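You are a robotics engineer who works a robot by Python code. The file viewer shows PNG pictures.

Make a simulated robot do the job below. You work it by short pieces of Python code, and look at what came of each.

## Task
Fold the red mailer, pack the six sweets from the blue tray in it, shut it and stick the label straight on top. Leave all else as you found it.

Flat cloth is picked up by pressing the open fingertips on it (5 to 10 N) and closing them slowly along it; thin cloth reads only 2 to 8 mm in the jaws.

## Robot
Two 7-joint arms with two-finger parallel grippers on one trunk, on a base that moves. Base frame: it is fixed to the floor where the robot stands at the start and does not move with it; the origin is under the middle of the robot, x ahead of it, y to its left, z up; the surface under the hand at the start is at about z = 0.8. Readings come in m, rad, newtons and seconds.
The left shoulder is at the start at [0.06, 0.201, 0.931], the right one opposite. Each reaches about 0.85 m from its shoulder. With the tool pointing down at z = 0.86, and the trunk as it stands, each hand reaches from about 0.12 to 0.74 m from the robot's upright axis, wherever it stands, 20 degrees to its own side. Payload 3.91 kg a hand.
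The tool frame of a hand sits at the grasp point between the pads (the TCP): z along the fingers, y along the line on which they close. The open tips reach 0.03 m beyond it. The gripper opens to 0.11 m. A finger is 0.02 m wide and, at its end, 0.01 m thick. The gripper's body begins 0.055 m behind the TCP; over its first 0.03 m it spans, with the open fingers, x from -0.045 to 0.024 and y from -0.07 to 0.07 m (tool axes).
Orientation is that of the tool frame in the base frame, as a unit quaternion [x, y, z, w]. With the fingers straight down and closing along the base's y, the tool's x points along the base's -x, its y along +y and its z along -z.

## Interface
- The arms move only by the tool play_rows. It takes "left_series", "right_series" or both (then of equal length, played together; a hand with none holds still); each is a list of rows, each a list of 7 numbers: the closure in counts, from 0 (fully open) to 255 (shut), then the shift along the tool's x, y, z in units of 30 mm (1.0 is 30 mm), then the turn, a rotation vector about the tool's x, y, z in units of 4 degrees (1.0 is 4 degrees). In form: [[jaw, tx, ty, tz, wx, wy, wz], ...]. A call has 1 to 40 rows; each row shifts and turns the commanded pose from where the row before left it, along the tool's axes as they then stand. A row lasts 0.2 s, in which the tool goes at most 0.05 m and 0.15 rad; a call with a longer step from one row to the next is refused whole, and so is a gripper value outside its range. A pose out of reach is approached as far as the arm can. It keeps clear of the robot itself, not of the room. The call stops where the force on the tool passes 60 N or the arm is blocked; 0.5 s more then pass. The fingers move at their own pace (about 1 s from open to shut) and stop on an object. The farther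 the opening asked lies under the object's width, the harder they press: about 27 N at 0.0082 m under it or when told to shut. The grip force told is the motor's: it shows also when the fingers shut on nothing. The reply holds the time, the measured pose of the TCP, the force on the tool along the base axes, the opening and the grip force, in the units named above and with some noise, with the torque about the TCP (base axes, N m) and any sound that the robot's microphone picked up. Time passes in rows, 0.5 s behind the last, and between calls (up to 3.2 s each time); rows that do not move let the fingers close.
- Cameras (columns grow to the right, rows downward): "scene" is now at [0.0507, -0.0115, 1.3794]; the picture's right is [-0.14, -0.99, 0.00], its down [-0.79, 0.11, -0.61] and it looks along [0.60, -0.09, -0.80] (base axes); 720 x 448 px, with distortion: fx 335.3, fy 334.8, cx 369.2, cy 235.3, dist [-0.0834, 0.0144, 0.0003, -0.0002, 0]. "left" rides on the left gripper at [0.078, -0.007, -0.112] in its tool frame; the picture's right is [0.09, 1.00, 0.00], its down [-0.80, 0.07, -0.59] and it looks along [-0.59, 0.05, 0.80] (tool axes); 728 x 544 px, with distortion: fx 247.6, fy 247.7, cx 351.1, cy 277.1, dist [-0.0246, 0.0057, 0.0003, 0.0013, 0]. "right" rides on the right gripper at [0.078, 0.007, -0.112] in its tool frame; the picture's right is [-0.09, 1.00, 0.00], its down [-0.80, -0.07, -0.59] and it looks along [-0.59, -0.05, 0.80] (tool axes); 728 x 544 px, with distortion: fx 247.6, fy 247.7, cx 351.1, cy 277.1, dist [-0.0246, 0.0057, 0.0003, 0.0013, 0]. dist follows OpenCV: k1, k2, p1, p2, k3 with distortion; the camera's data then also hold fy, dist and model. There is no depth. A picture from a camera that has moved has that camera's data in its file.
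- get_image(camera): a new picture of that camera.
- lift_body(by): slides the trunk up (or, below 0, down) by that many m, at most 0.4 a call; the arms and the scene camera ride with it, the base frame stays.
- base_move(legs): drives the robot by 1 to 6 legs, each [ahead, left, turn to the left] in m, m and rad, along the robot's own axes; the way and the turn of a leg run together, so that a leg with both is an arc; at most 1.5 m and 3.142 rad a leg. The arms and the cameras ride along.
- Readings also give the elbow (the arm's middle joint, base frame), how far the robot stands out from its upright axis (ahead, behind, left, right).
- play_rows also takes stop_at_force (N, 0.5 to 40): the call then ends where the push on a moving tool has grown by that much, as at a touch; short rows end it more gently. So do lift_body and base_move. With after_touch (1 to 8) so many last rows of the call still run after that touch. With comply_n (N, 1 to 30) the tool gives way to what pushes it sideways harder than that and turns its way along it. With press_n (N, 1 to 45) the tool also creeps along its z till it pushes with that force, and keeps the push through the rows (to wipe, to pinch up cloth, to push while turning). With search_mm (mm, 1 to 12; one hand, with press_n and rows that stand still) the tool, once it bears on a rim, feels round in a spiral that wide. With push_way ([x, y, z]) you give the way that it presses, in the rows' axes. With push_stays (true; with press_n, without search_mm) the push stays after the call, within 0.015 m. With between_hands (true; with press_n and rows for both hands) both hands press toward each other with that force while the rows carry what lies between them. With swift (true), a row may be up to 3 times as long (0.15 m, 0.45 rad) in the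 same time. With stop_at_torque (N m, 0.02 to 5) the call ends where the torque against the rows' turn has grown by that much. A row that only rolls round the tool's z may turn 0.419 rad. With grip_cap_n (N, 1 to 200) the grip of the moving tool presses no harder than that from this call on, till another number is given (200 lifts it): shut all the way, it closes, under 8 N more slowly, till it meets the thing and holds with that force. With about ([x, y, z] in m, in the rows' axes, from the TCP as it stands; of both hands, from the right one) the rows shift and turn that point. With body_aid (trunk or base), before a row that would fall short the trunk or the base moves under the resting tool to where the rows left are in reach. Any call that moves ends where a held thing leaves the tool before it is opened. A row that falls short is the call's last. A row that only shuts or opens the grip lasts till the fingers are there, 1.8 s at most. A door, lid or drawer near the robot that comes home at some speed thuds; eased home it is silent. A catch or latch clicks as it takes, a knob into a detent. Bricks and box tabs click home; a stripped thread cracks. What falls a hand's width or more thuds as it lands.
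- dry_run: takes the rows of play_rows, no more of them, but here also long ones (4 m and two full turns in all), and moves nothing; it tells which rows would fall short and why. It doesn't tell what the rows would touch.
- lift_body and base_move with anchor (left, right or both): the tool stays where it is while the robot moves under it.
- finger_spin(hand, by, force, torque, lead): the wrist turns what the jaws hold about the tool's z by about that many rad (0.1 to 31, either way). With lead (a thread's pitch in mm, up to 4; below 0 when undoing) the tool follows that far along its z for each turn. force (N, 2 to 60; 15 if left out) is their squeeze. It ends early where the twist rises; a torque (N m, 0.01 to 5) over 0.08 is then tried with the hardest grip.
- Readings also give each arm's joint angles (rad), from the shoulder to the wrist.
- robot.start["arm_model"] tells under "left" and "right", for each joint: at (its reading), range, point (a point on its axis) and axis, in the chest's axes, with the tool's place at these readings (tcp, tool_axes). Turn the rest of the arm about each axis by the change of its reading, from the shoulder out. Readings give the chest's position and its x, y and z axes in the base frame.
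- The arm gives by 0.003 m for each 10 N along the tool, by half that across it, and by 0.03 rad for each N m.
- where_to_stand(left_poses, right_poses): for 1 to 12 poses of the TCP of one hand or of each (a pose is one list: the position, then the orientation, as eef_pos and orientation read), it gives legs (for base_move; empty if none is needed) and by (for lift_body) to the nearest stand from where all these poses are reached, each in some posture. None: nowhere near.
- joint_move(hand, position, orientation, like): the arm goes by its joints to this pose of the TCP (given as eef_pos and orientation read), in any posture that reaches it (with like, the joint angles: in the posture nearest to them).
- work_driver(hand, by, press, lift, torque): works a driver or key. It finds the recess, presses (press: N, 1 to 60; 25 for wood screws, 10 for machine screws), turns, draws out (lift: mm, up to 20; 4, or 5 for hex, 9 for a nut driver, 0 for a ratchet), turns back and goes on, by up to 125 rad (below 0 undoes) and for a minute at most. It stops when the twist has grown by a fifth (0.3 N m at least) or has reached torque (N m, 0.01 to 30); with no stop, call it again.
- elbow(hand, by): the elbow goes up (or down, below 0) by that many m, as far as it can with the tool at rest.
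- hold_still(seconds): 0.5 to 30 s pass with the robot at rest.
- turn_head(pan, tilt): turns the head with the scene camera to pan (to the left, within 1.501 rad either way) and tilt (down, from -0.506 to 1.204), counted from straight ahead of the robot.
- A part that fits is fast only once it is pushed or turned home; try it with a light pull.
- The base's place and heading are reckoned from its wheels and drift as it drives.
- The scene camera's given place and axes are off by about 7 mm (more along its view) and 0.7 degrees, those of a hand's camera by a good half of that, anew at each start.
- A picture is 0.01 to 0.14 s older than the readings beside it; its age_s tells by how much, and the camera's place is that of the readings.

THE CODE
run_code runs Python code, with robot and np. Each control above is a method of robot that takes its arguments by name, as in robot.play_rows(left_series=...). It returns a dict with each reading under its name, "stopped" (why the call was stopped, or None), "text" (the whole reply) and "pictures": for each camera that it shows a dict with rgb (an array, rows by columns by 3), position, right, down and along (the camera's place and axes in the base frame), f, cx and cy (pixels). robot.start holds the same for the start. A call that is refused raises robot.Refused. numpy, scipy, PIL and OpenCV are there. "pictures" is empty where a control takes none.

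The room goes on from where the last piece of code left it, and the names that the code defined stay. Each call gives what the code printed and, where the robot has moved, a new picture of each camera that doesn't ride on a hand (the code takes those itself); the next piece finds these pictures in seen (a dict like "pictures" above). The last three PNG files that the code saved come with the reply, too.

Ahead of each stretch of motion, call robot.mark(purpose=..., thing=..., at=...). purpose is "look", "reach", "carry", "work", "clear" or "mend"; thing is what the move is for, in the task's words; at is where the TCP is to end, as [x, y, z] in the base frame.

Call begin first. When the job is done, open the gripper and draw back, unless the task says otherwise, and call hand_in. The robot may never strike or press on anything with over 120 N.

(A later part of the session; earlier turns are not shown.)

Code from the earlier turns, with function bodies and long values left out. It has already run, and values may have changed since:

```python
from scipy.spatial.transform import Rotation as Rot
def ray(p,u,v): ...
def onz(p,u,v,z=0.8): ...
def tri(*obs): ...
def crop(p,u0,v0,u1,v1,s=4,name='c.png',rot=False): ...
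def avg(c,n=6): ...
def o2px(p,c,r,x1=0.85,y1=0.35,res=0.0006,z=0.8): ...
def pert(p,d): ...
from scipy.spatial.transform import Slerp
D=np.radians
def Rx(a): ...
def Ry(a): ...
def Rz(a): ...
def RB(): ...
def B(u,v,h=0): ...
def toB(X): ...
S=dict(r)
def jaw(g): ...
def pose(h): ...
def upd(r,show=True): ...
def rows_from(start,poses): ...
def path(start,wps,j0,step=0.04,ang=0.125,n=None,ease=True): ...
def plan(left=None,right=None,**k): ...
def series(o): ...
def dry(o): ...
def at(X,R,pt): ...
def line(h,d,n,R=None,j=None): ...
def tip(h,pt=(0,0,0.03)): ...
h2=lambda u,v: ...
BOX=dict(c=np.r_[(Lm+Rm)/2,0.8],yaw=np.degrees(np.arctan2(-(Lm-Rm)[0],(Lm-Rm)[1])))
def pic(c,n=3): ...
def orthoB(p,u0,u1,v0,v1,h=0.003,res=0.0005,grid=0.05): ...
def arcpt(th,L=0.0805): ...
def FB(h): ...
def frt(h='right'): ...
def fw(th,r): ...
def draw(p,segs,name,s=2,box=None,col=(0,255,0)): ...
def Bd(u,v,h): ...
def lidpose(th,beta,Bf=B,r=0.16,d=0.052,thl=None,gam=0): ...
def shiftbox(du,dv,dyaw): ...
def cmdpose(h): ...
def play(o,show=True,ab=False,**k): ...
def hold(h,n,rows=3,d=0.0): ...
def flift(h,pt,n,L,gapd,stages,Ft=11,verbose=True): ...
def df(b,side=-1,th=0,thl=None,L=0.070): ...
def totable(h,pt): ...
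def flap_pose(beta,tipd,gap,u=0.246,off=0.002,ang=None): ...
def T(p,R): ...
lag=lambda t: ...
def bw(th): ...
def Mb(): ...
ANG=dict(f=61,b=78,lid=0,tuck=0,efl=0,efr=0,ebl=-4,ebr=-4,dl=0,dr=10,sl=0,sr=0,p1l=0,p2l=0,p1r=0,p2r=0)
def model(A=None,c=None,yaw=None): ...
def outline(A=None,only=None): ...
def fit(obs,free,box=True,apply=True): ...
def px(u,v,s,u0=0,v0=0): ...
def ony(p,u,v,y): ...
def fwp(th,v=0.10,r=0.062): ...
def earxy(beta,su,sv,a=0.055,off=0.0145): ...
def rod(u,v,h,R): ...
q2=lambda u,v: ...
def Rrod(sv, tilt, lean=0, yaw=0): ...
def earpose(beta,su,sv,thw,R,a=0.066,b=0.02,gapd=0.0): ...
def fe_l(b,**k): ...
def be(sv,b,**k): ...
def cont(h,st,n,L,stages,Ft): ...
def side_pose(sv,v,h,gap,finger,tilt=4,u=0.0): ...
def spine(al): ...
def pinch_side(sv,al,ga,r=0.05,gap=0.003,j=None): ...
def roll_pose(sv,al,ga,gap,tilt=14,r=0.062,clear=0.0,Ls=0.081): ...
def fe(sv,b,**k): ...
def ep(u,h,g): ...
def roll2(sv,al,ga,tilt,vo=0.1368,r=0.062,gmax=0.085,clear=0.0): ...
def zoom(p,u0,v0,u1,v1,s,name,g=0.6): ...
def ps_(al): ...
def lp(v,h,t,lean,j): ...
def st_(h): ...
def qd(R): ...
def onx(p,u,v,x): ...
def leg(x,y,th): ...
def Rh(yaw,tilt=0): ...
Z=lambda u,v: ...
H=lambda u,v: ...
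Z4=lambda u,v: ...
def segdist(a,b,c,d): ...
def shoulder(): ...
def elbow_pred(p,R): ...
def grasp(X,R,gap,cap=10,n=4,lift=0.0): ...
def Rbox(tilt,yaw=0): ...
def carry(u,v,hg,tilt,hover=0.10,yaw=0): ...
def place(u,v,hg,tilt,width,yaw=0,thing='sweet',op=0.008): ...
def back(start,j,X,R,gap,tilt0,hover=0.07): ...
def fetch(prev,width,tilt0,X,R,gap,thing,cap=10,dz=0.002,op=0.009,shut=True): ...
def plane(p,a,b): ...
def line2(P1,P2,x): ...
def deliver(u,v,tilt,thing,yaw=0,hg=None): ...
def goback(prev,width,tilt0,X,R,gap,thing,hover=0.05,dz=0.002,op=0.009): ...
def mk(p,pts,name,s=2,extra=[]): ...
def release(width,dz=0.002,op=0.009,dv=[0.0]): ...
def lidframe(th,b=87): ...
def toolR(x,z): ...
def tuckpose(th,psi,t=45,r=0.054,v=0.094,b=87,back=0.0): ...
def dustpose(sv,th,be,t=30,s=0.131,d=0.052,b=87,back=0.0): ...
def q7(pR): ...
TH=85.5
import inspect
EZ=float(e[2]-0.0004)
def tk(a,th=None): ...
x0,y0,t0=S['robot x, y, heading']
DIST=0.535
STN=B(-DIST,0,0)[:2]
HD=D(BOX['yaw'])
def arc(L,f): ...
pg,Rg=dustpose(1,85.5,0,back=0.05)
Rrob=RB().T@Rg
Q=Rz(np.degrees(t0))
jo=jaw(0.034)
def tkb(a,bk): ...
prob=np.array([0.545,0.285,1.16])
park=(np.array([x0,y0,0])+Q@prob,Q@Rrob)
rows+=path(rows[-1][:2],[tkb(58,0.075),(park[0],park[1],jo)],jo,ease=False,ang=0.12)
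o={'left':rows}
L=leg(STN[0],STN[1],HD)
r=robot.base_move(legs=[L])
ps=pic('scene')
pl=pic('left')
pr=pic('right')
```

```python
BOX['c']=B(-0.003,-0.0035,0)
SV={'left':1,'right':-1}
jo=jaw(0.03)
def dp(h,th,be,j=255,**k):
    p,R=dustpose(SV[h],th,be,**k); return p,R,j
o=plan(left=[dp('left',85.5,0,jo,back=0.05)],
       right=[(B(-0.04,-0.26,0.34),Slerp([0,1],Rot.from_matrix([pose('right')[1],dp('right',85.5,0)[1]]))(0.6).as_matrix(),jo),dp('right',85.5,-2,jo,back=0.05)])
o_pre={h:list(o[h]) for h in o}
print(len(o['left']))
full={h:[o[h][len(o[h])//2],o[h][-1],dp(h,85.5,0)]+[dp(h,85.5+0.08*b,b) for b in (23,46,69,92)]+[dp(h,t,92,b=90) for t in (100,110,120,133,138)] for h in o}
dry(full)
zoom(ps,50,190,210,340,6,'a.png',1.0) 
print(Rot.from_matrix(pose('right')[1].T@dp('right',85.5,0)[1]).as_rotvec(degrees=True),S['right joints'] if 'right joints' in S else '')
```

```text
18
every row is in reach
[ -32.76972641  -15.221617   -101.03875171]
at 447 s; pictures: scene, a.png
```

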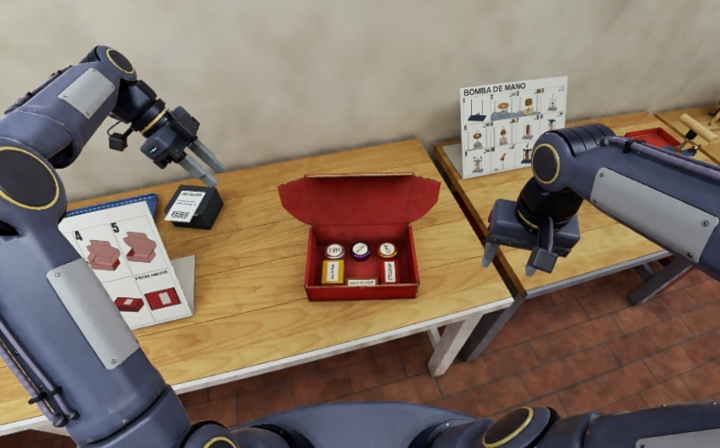

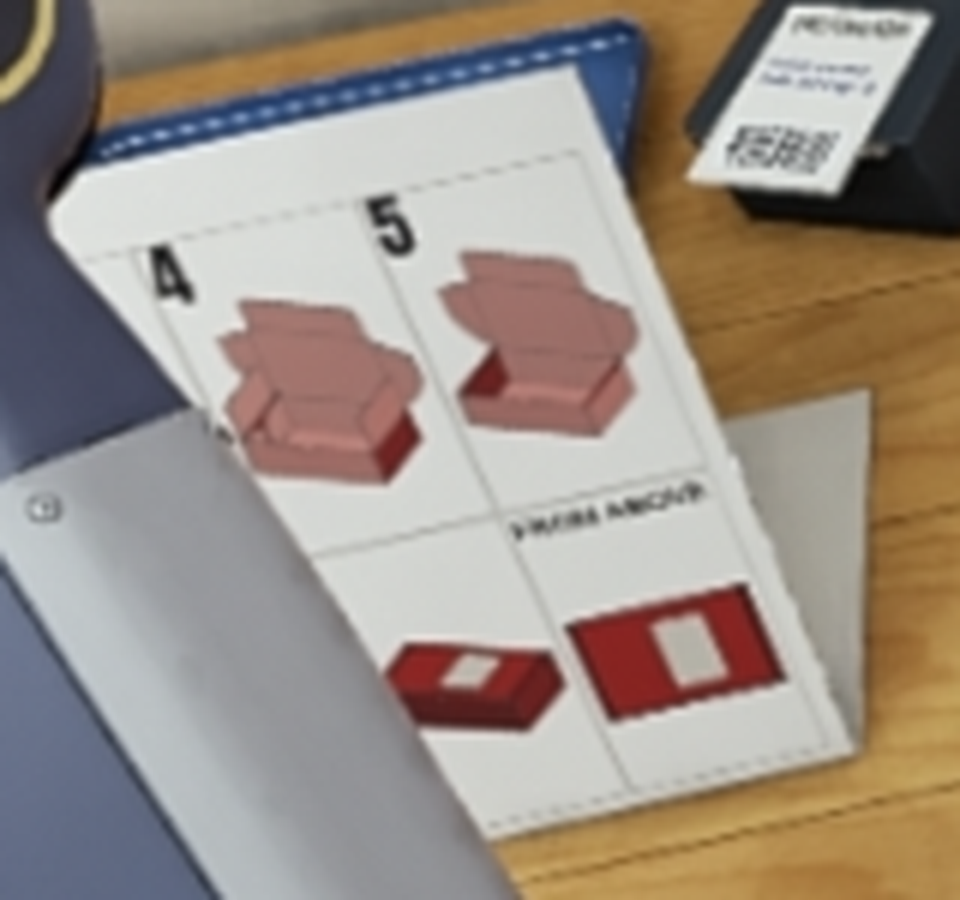

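```python
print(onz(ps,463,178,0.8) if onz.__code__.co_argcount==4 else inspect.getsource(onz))
o=o_pre; dry(o)
robot.mark(purpose='reach',thing='dust flaps of the red mailer',at=[float(x) for x in o['right'][-1][0]])
r=play(o)
PAN=['lid','tuck','dl','dr','f','b','pl','pr']
ps=pic('scene'); draw(ps,outline(only=PAN),'a.png',s=4,box=(230,100,500,330))
pl=pic('left'); draw(pl,outline(only=PAN),'b.png',s=4,box=(210,60,510,330))
pr=pic('right'); draw(pr,outline(only=PAN),'c.png',s=4,box=(210,60,510,330))
for h in SV: print(h,(RB().T@(pose(h)[0]-o[h][-1][0])).round(4),S[h+'_elbow'])
```

```text
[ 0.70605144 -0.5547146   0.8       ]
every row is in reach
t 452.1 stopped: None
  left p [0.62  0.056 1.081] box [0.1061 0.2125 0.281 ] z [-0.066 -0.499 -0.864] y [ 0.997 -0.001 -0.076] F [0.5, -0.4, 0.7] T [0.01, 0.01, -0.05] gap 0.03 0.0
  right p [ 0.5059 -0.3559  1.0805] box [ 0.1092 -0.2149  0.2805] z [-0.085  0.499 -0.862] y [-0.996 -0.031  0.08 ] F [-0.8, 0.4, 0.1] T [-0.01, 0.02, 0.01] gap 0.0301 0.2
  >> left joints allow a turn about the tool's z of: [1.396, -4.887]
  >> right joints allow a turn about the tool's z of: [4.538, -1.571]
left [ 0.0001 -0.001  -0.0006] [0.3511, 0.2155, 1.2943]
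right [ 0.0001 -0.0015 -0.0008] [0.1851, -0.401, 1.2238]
at 452 s; pictures: scene, a.png, b.png, c.png
```

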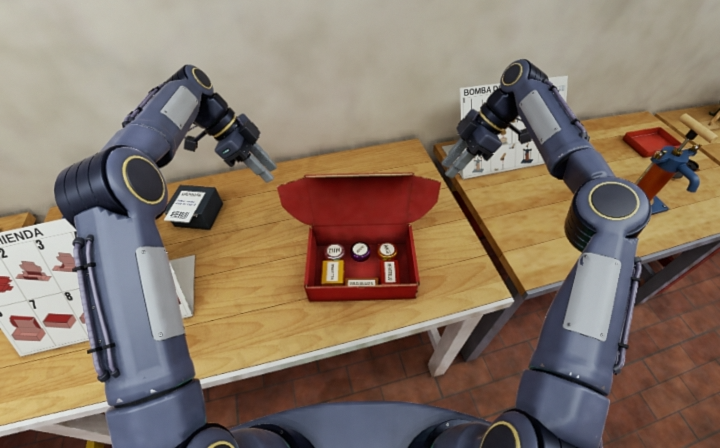

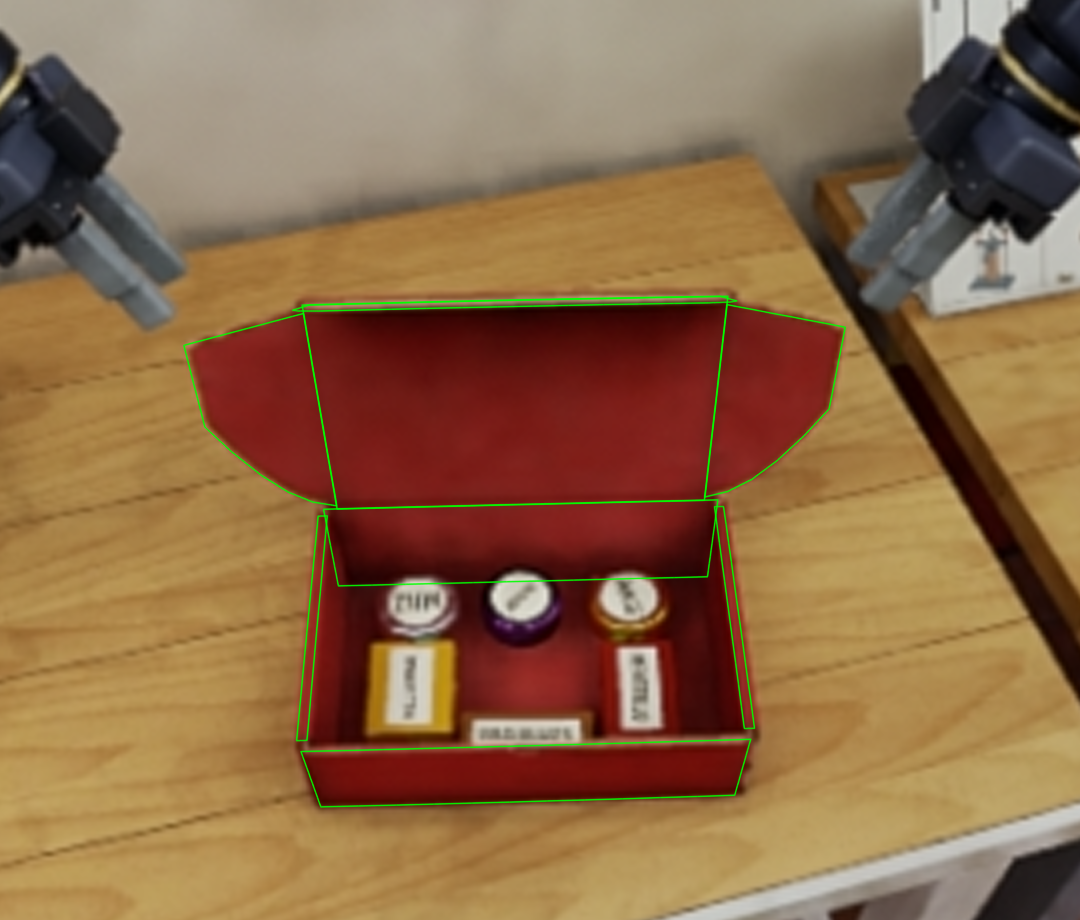

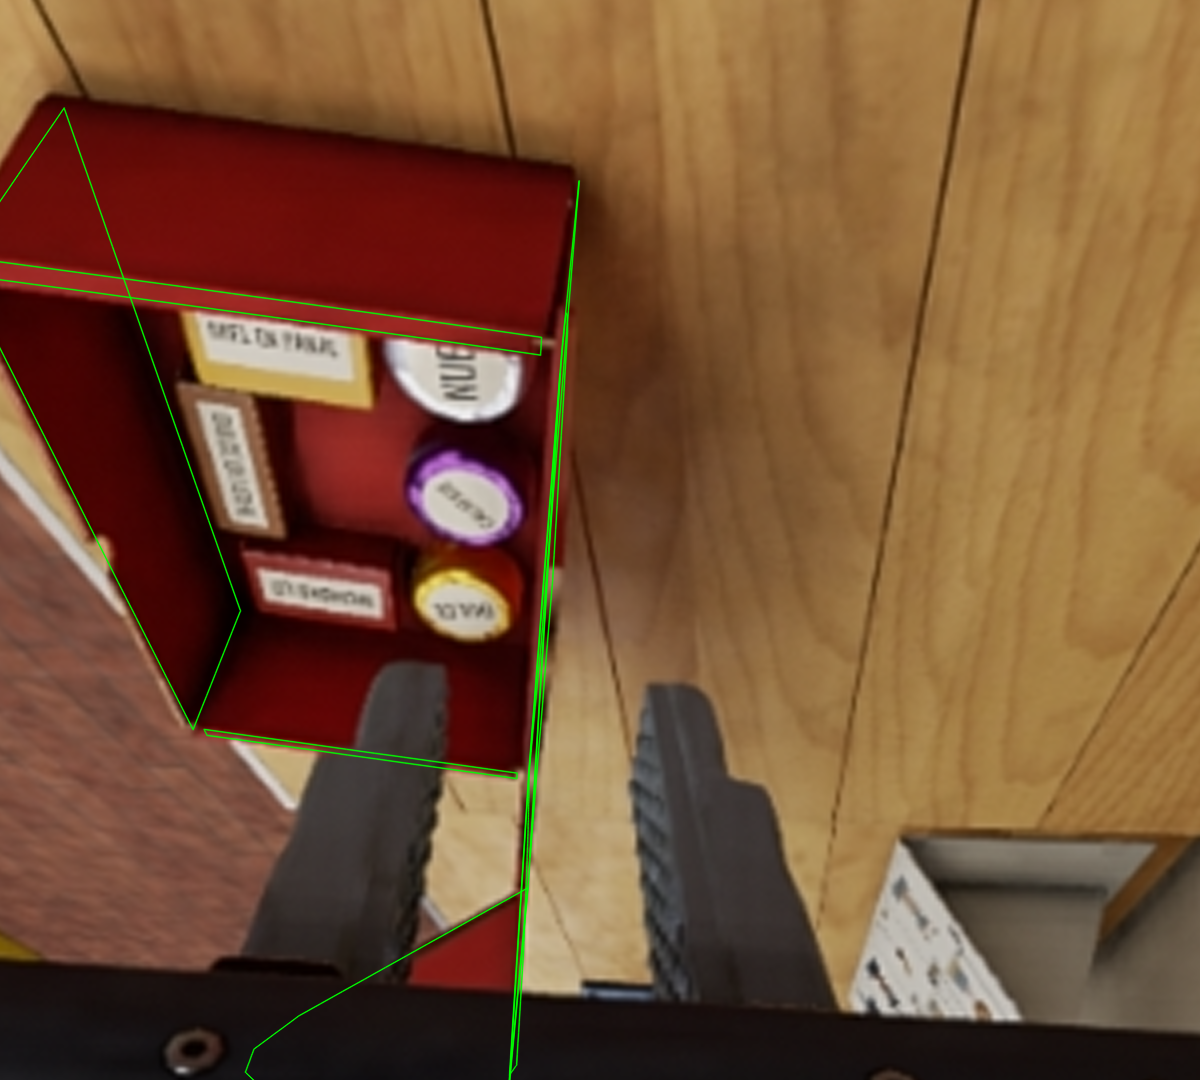

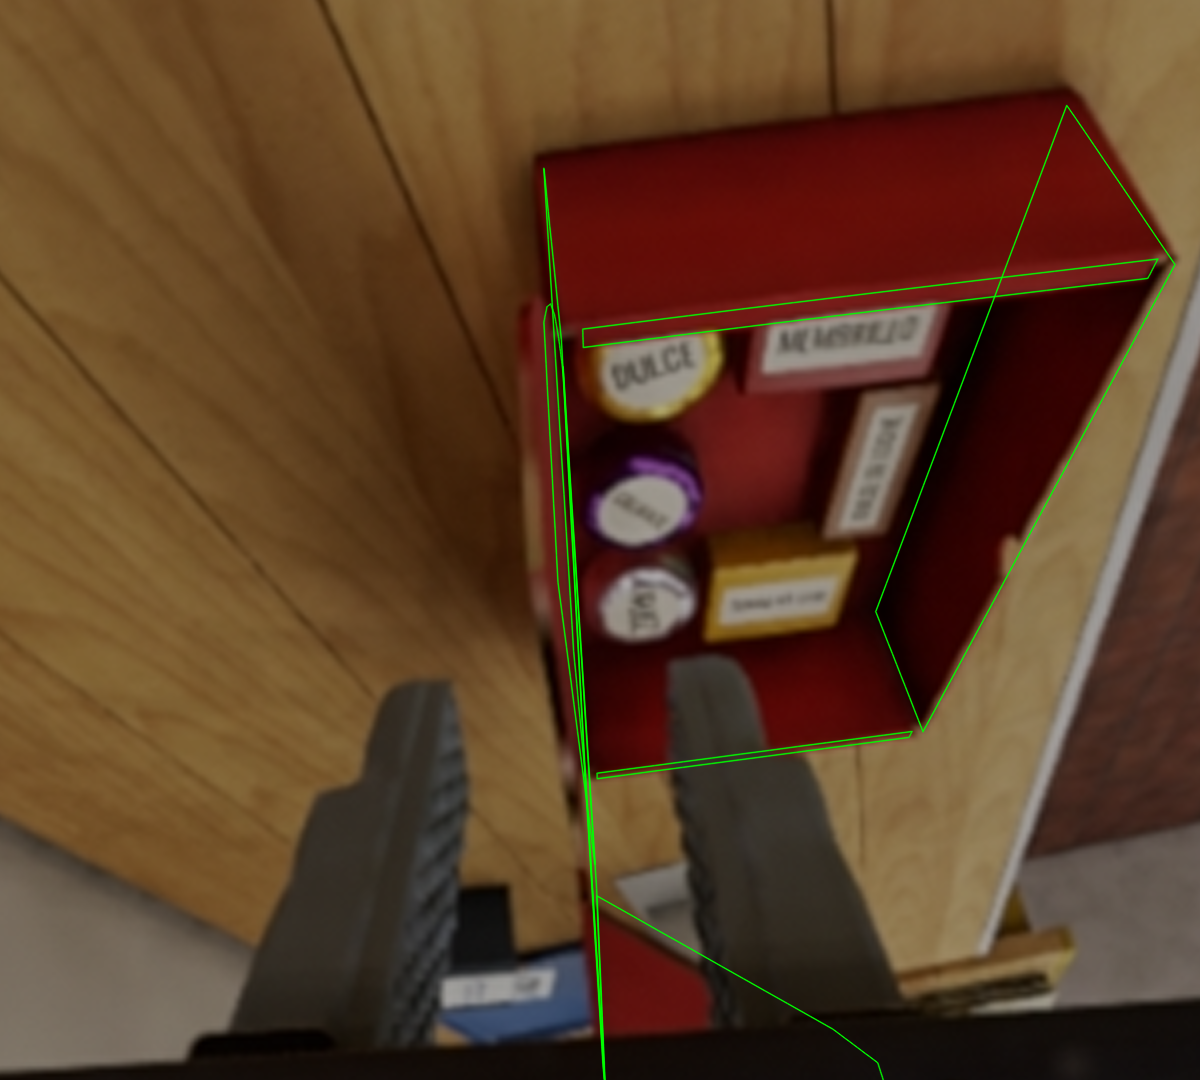

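```python
shiftbox(0.0008,0,0.5)
o=plan(left=[dp('left',85.5,0,jo)],right=[dp('right',85.5,-2,jo)],step=0.02)
for h in o: o[h]+= [(o[h][-1][0],o[h][-1][1],255)]
robot.mark(purpose='reach',thing='dust flaps of the red mailer',at=[float(x) for x in o['right'][-1][0]])
r=play(o)
for h in SV: print(h,(RB().T@(pose(h)[0]-o[h][-1][0])).round(4),S[h+'_elbow'])
ps=pic('scene'); draw(ps,outline(only=PAN),'a.png',s=4,box=(230,100,500,330))
```

```text
{'c': array([ 0.46054118, -0.11948848,  0.8       ]), 'yaw': np.float64(-15.40646781949382)}
t 454.4 stopped: None
  left p [0.6098 0.0358 1.0379] box [0.1026 0.1894 0.2379] z [-0.066 -0.5   -0.864] y [ 0.997  0.003 -0.078] F [0.8, 0.4, -0.3] T [0.01, -0.06, 0.01] gap 0.0019 27.1
  right p [ 0.511  -0.3275  1.0399] box [ 0.1039 -0.1871  0.2399] z [-0.091  0.501 -0.861] y [-0.996 -0.041  0.081] F [-0.4, -0.8, -0.3] T [-0.02, -0.09, 0.0] gap 0.0023 26.9
  >> left joints allow a turn about the tool's z of: [1.396, -4.887]
  >> right joints allow a turn about the tool's z of: [4.538, -1.571]
left [ 0.0001  0.0009 -0.0005] [0.354, 0.2107, 1.2979]
right [-0.001   0.0013  0.0017] [0.1885, -0.4087, 1.2031]
at 454 s; pictures: scene, a.png
```

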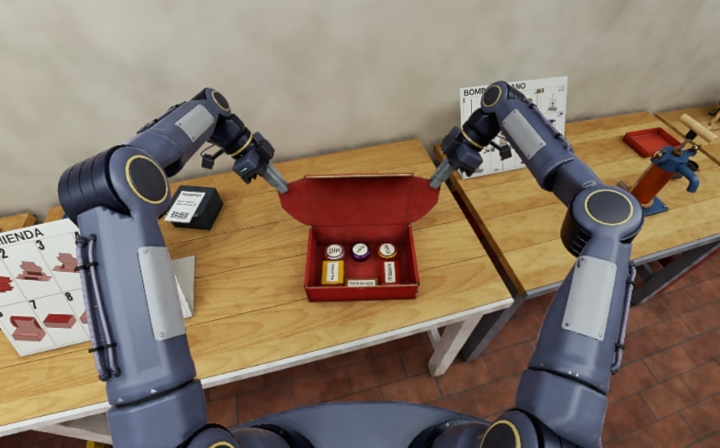

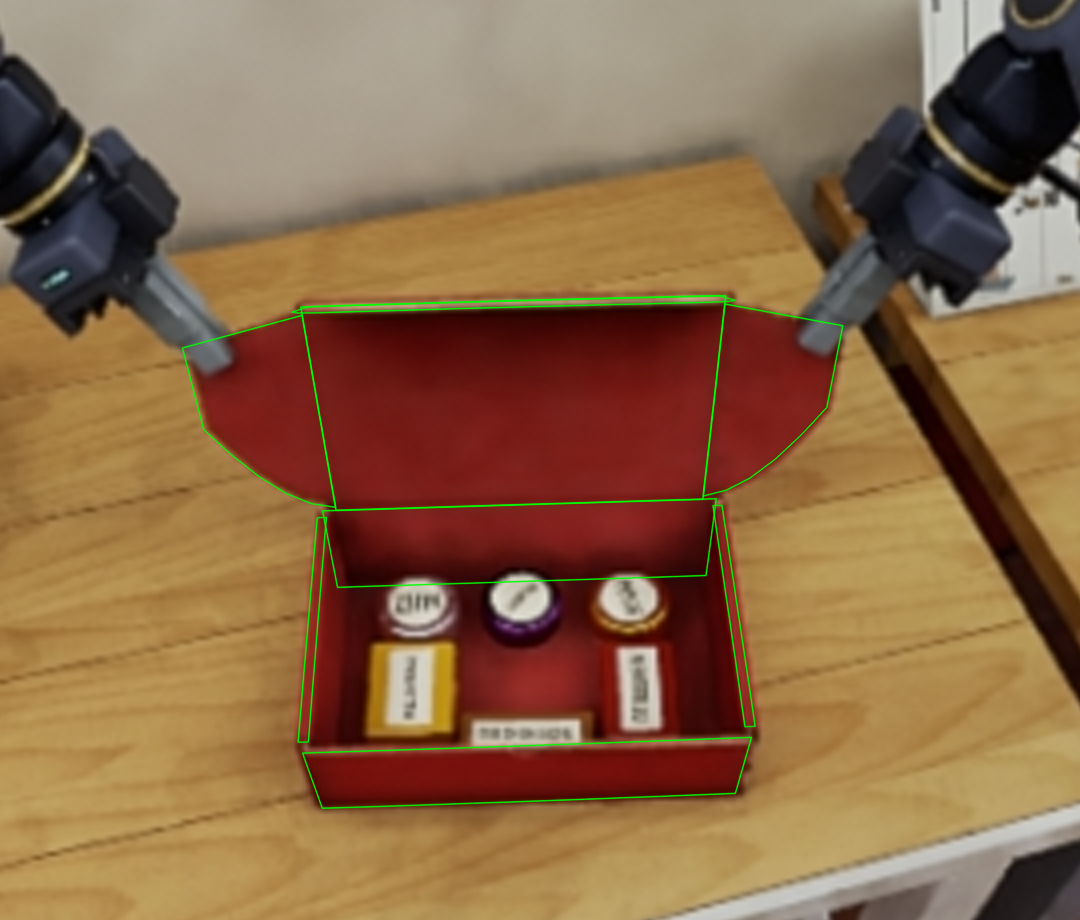

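```python
GS={'left':dict(s=0.1305,d=0.0527),'right':dict(s=0.1325,d=0.0509)}
def dq(h,th,be,b=87,j=255,**k):
    p,R=dustpose(SV[h],th,be,b=b,**{**GS[h],**k}); return p,R,j
bl=[3,9,16,24,32,40,47,52]; br=[1,7.5,15,23.3,31.5,39.7,47,52]
o={'left':[dq('left',85.5+0.04*b,b) for b in bl],'right':[dq('right',85.5+0.04*a,b) for a,b in zip(bl,br)]}
dry(o)
robot.mark(purpose='work',thing='dust flaps of the red mailer',at=[float(x) for x in o['right'][-1][0]])
r=play(o)
for h in SV: print(h,(RB().T@(pose(h)[0]-o[h][-1][0])).round(4),S[h+'_elbow'],FB(h))
ANG.update(dl=52,dr=52,lid=85.5+0.04*52-87)
ps=pic('scene'); draw(ps,outline(only=PAN),'a.png',s=4,box=(230,100,500,330))
```

```text
every row is in reach
t 456.6 stopped: None
  left p [0.5447 0.0256 1.0412] box [0.0426 0.1622 0.2412] z [ 0.36  -0.311 -0.88 ] y [ 0.614  0.789 -0.028] F [1.5, 1.4, 0.5] T [0.12, -0.06, 0.02] gap 0.0019 26.5
  right p [ 0.4596 -0.2885  1.0415] box [ 0.044  -0.1632  0.2415] z [ 0.365  0.307 -0.879] y [-0.607  0.794  0.025] F [-1.1, -1.9, 2.2] T [0.14, -0.36, -0.04] gap 0.0019 27.5
  >> left joints allow a turn about the tool's z of: [2.967, -4.538]
  >> right joints allow a turn about the tool's z of: [4.363, -3.142]
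left [-0.0009 -0.0009  0.0007] [0.2554, 0.2023, 1.406] [1.0741672  1.74818901 0.5       ]
right [-0.001  -0.0011 -0.0009] [0.0912, -0.4188, 1.3255] [-0.55570856 -2.12395574  2.2       ]
at 457 s; pictures: scene, a.png
```

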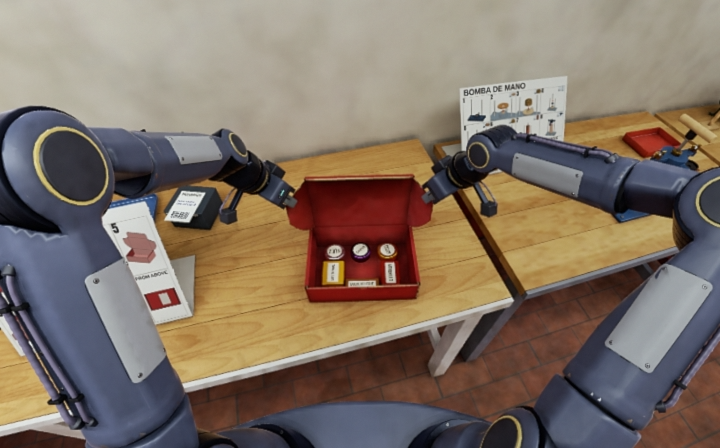

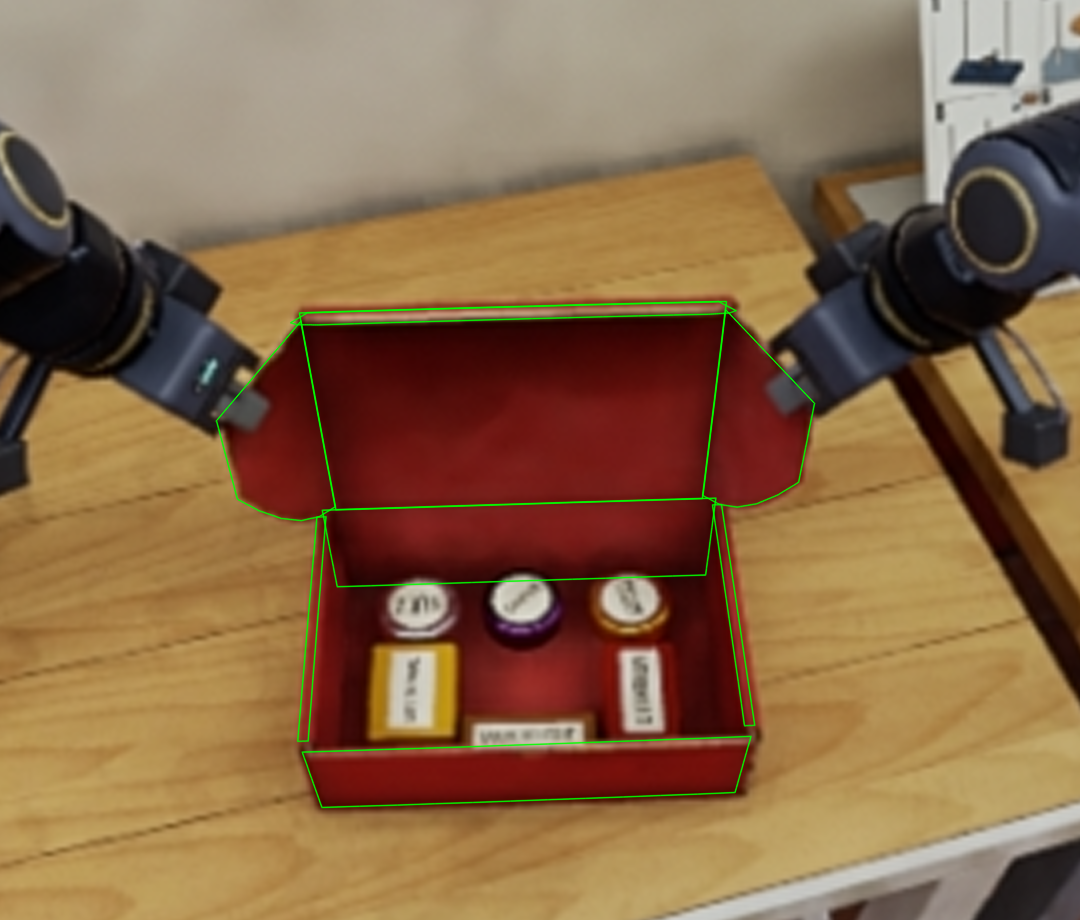

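```python
shiftbox(-0.001,-0.001,0)
bl=[55,61,68,75,82,88,92,94]; ths=[87.8,88.2,88.8,89.5,90.4,91.4,92.4,93]
o={h:[dq(h,t,b,b=87.5) for t,b in zip(ths,bl)] for h in SV}
dry(o)
robot.mark(purpose='work',thing='dust flaps of the red mailer',at=[float(x) for x in o['right'][-1][0]])
r=play(o)
for h in SV: print(h,(RB().T@(pose(h)[0]-o[h][-1][0])).round(4),S[h+'_elbow'],FB(h))
ANG.update(dl=94,dr=94,b=87.5,lid=93-87.5)
ps=pic('scene'); draw(ps,outline(only=PAN),'a.png',s=4,box=(230,100,500,330))
pl=pic('left'); draw(pl,outline(only=PAN),'b.png',s=3,box=(150,0,620,330))
pr=pic('right'); draw(pr,outline(only=PAN),'c.png',s=3,box=(100,0,570,330))
```

```text
{'c': array([ 0.45931144, -0.12018689,  0.8       ]), 'yaw': np.float64(-15.40646781949382)}
every row is in reach
t 458.7 stopped: None
  left p [ 0.5044 -0.0106  1.0355] box [0.0144 0.1176 0.2355] z [ 0.542  0.032 -0.84 ] y [-0.067  0.998 -0.005] F [0.2, 1.2, 2.2] T [0.06, 0.03, -0.03] gap 0.0019 27.4
  right p [ 0.4436 -0.2363  1.0363] box [ 0.0157 -0.1161  0.2363] z [ 0.545 -0.037 -0.837] y [ 0.067  0.998 -0.001] F [0.3, -2.7, -1.0] T [-0.09, -0.29, -0.03] gap 0.0019 27.1
  >> left joints allow a turn about the tool's z of: [4.363, -3.665]
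  >> right joints allow a turn about the tool's z of: [1.745, -4.363]
left [0.0005 0.0008 0.0008] [0.1653, 0.0655, 1.4155] [-0.12598485  1.21001149  2.2       ]
right [ 0.0001  0.0008 -0.0004] [0.1134, -0.3147, 1.3931] [ 1.00651498 -2.52327715 -1.        ]
at 459 s; pictures: scene, a.png, b.png, c.png
```

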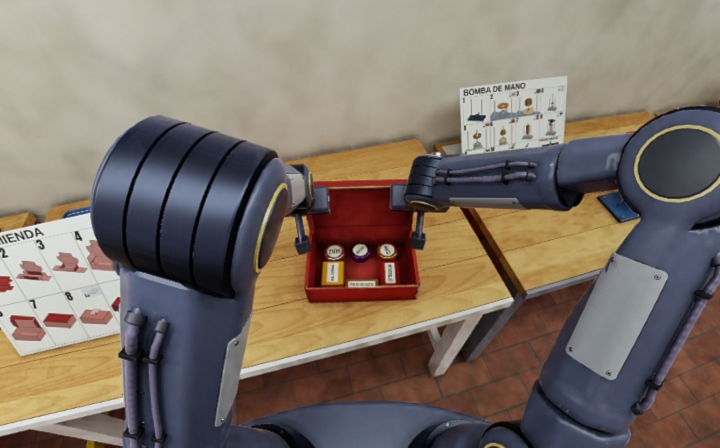

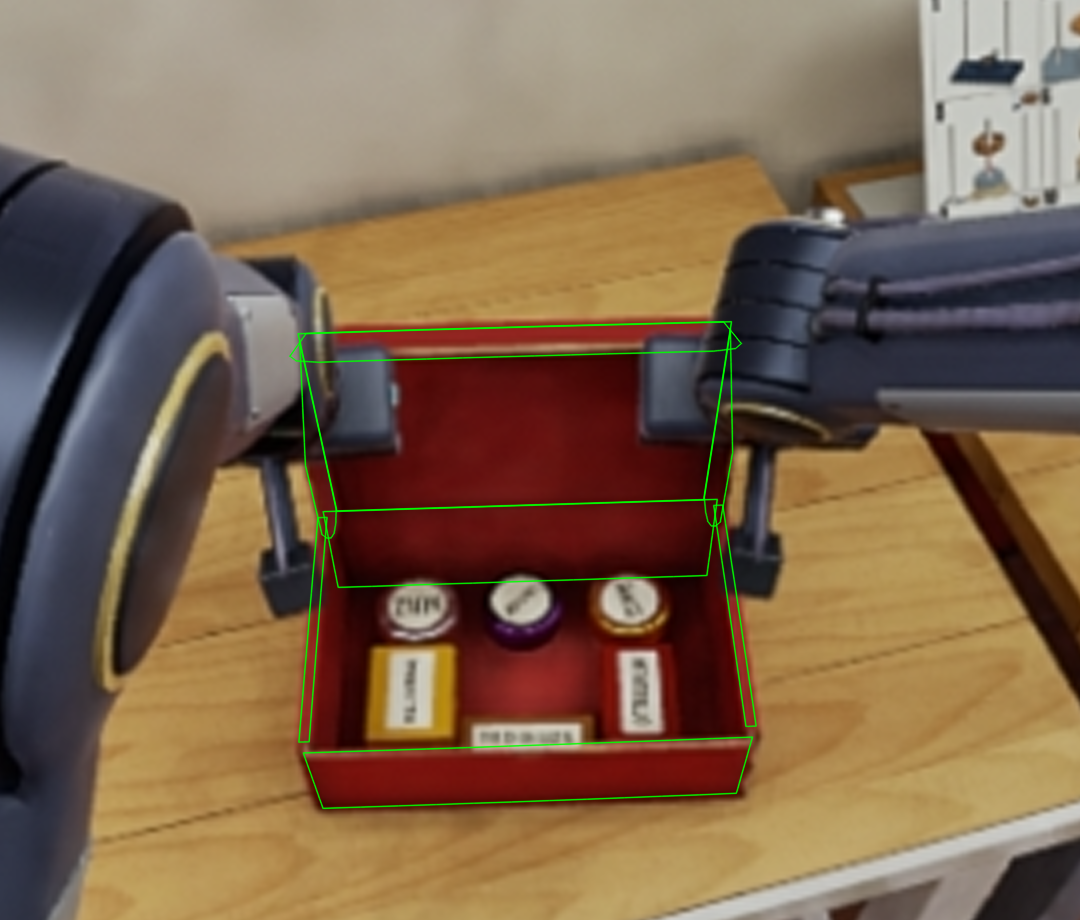

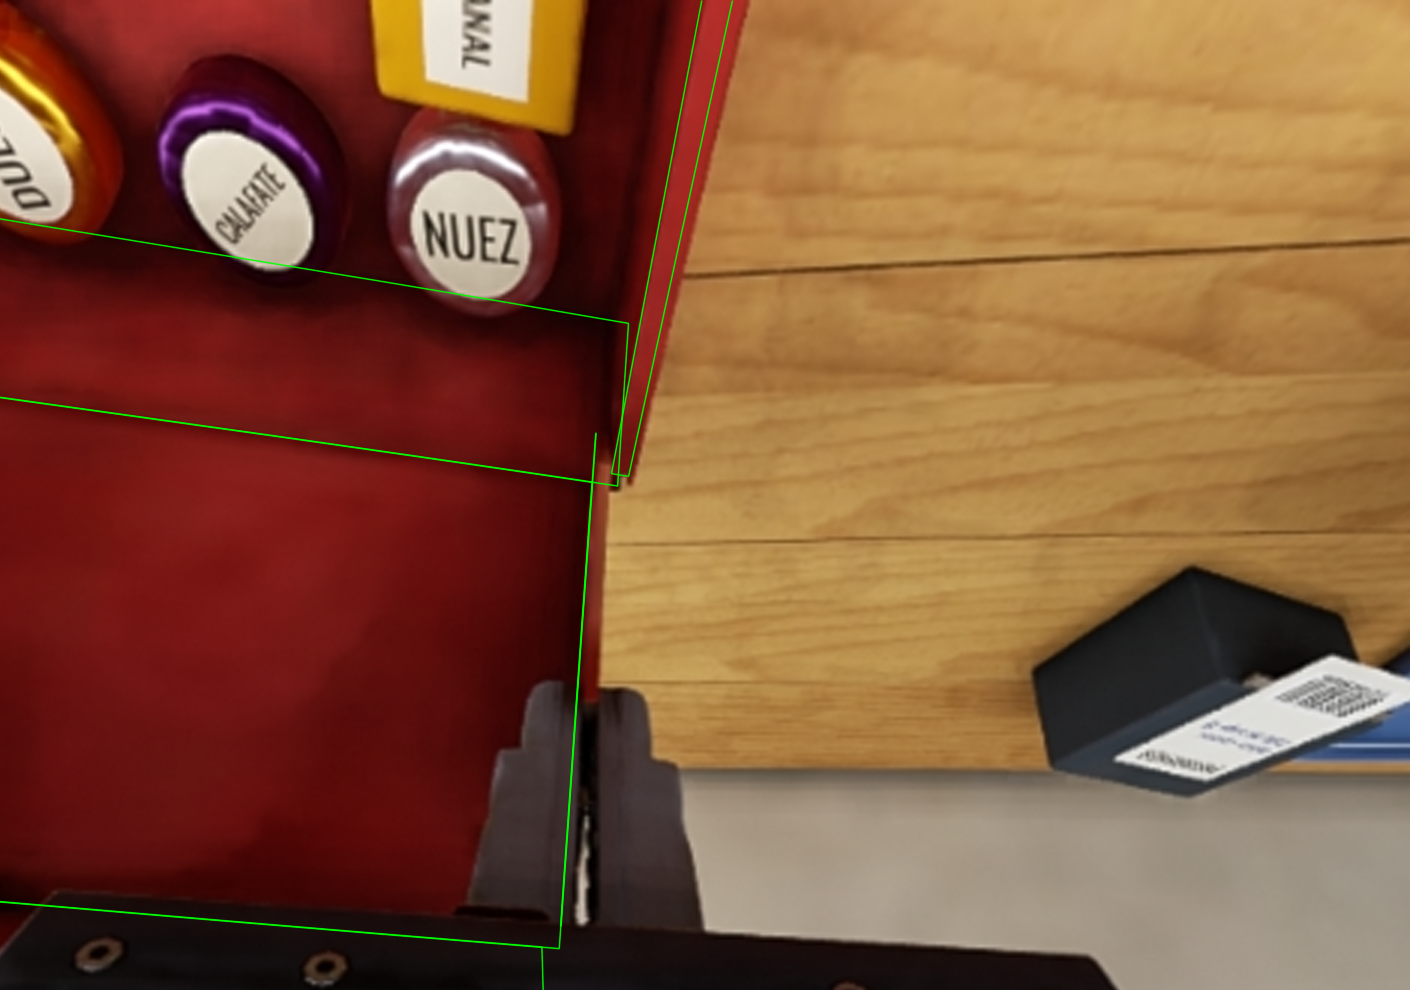

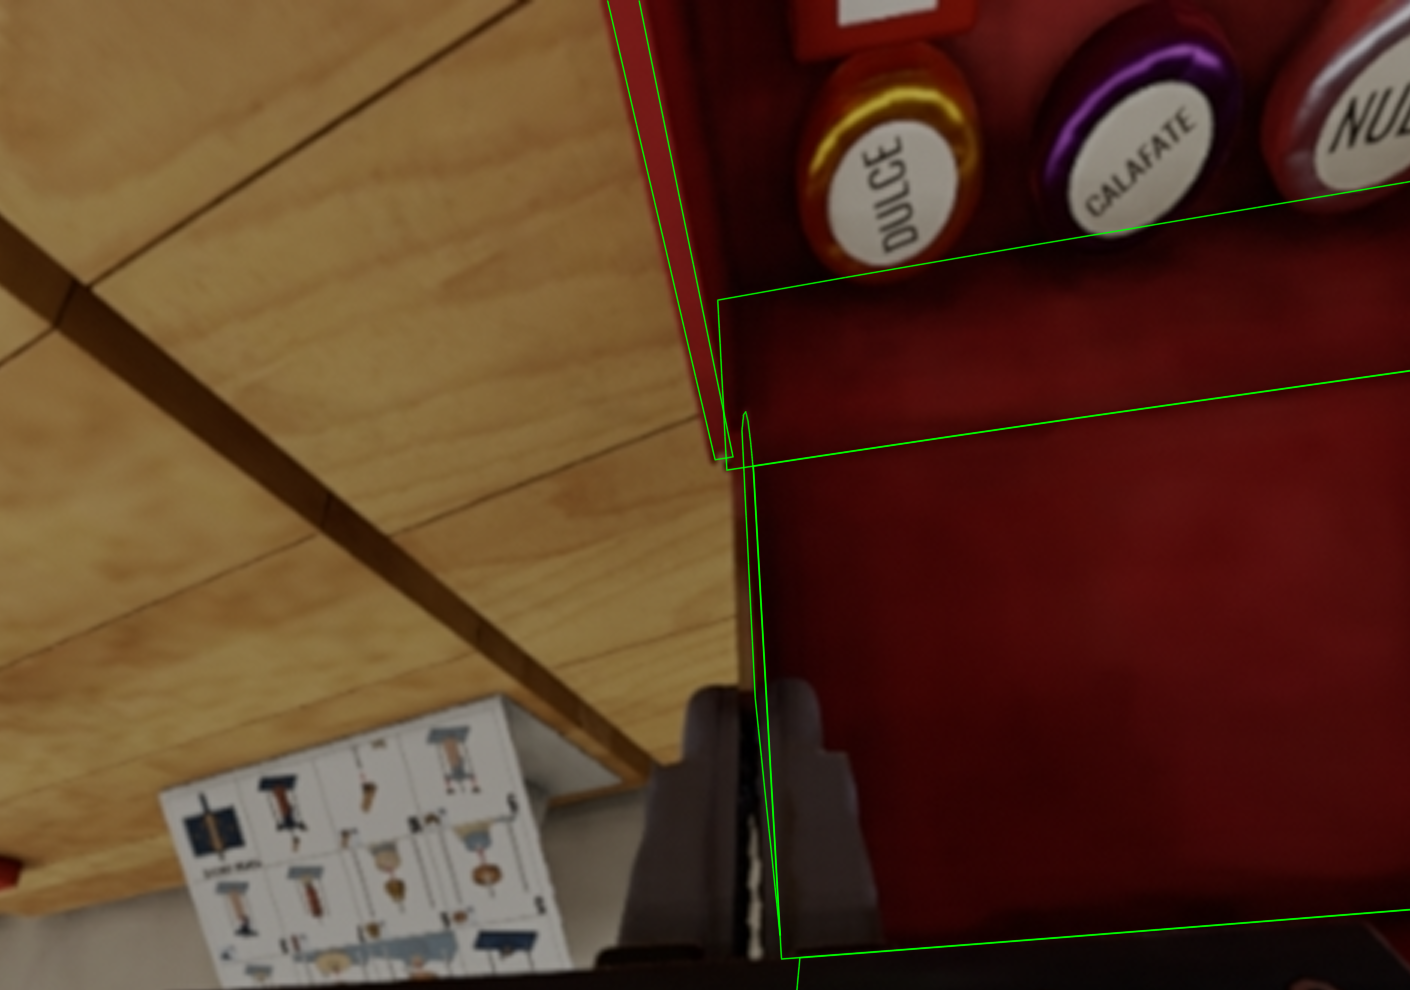

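```python
ths=[95,99.5,105,111,117,123,128.5,133,135]; bs=np.interp(ths,[93,115],[87.5,89.5])
o={h:[dq(h,t,94,b=b) for t,b in zip(ths,bs)] for h in SV}
r=dry(o)
if 'every row' in r['text']:
    robot.mark(purpose='work',thing='lid of the red mailer',at=[float(x) for x in o['right'][-1][0]])
    r=play(o)
    for h in SV: print(h,(RB().T@(pose(h)[0]-o[h][-1][0])).round(4),S[h+'_elbow'],FB(h))
    ANG.update(b=89.5,lid=135-89.5)
    ps=pic('scene'); draw(ps,outline(only=PAN),'a.png',s=4,box=(230,130,500,360))
    pl=pic('left'); draw(pl,outline(only=PAN),'b.png',s=3,box=(150,0,620,330))
    pr=pic('right'); draw(pr,outline(only=PAN),'c.png',s=3,box=(100,0,570,330))
```

```text
every row is in reach
t 461.1 stopped: None
  left p [0.4196 0.0119 0.9463] box [-0.0734  0.1168  0.1463] z [ 0.969  0.04  -0.246] y [-0.054  0.997 -0.051] F [-0.9, 2.0, 4.0] T [-0.17, -0.47, 0.04] gap 0.0023 27.0
  right p [ 0.3576 -0.2134  0.9495] box [-0.0733 -0.1169  0.1495] z [ 0.968 -0.036 -0.249] y [0.052 0.997 0.056] F [-1.0, -4.5, 2.6] T [-0.04, -0.25, -0.18] gap 0.0019 27.0
  >> left joints allow a turn about the tool's z of: [1.047, -4.887]
  >> right joints allow a turn about the tool's z of: [0.0, -1.047]
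left [-0.0017  0.      0.0014] [0.213, -0.045, 1.2914] [-1.39898877  1.68903239  4.        ]
right [-0.0014  0.      0.0019] [0.2353, -0.2652, 1.2828] [ 0.23142684 -4.60395934  2.6       ]
at 461 s; pictures: scene, a.png, b.png, c.png
```

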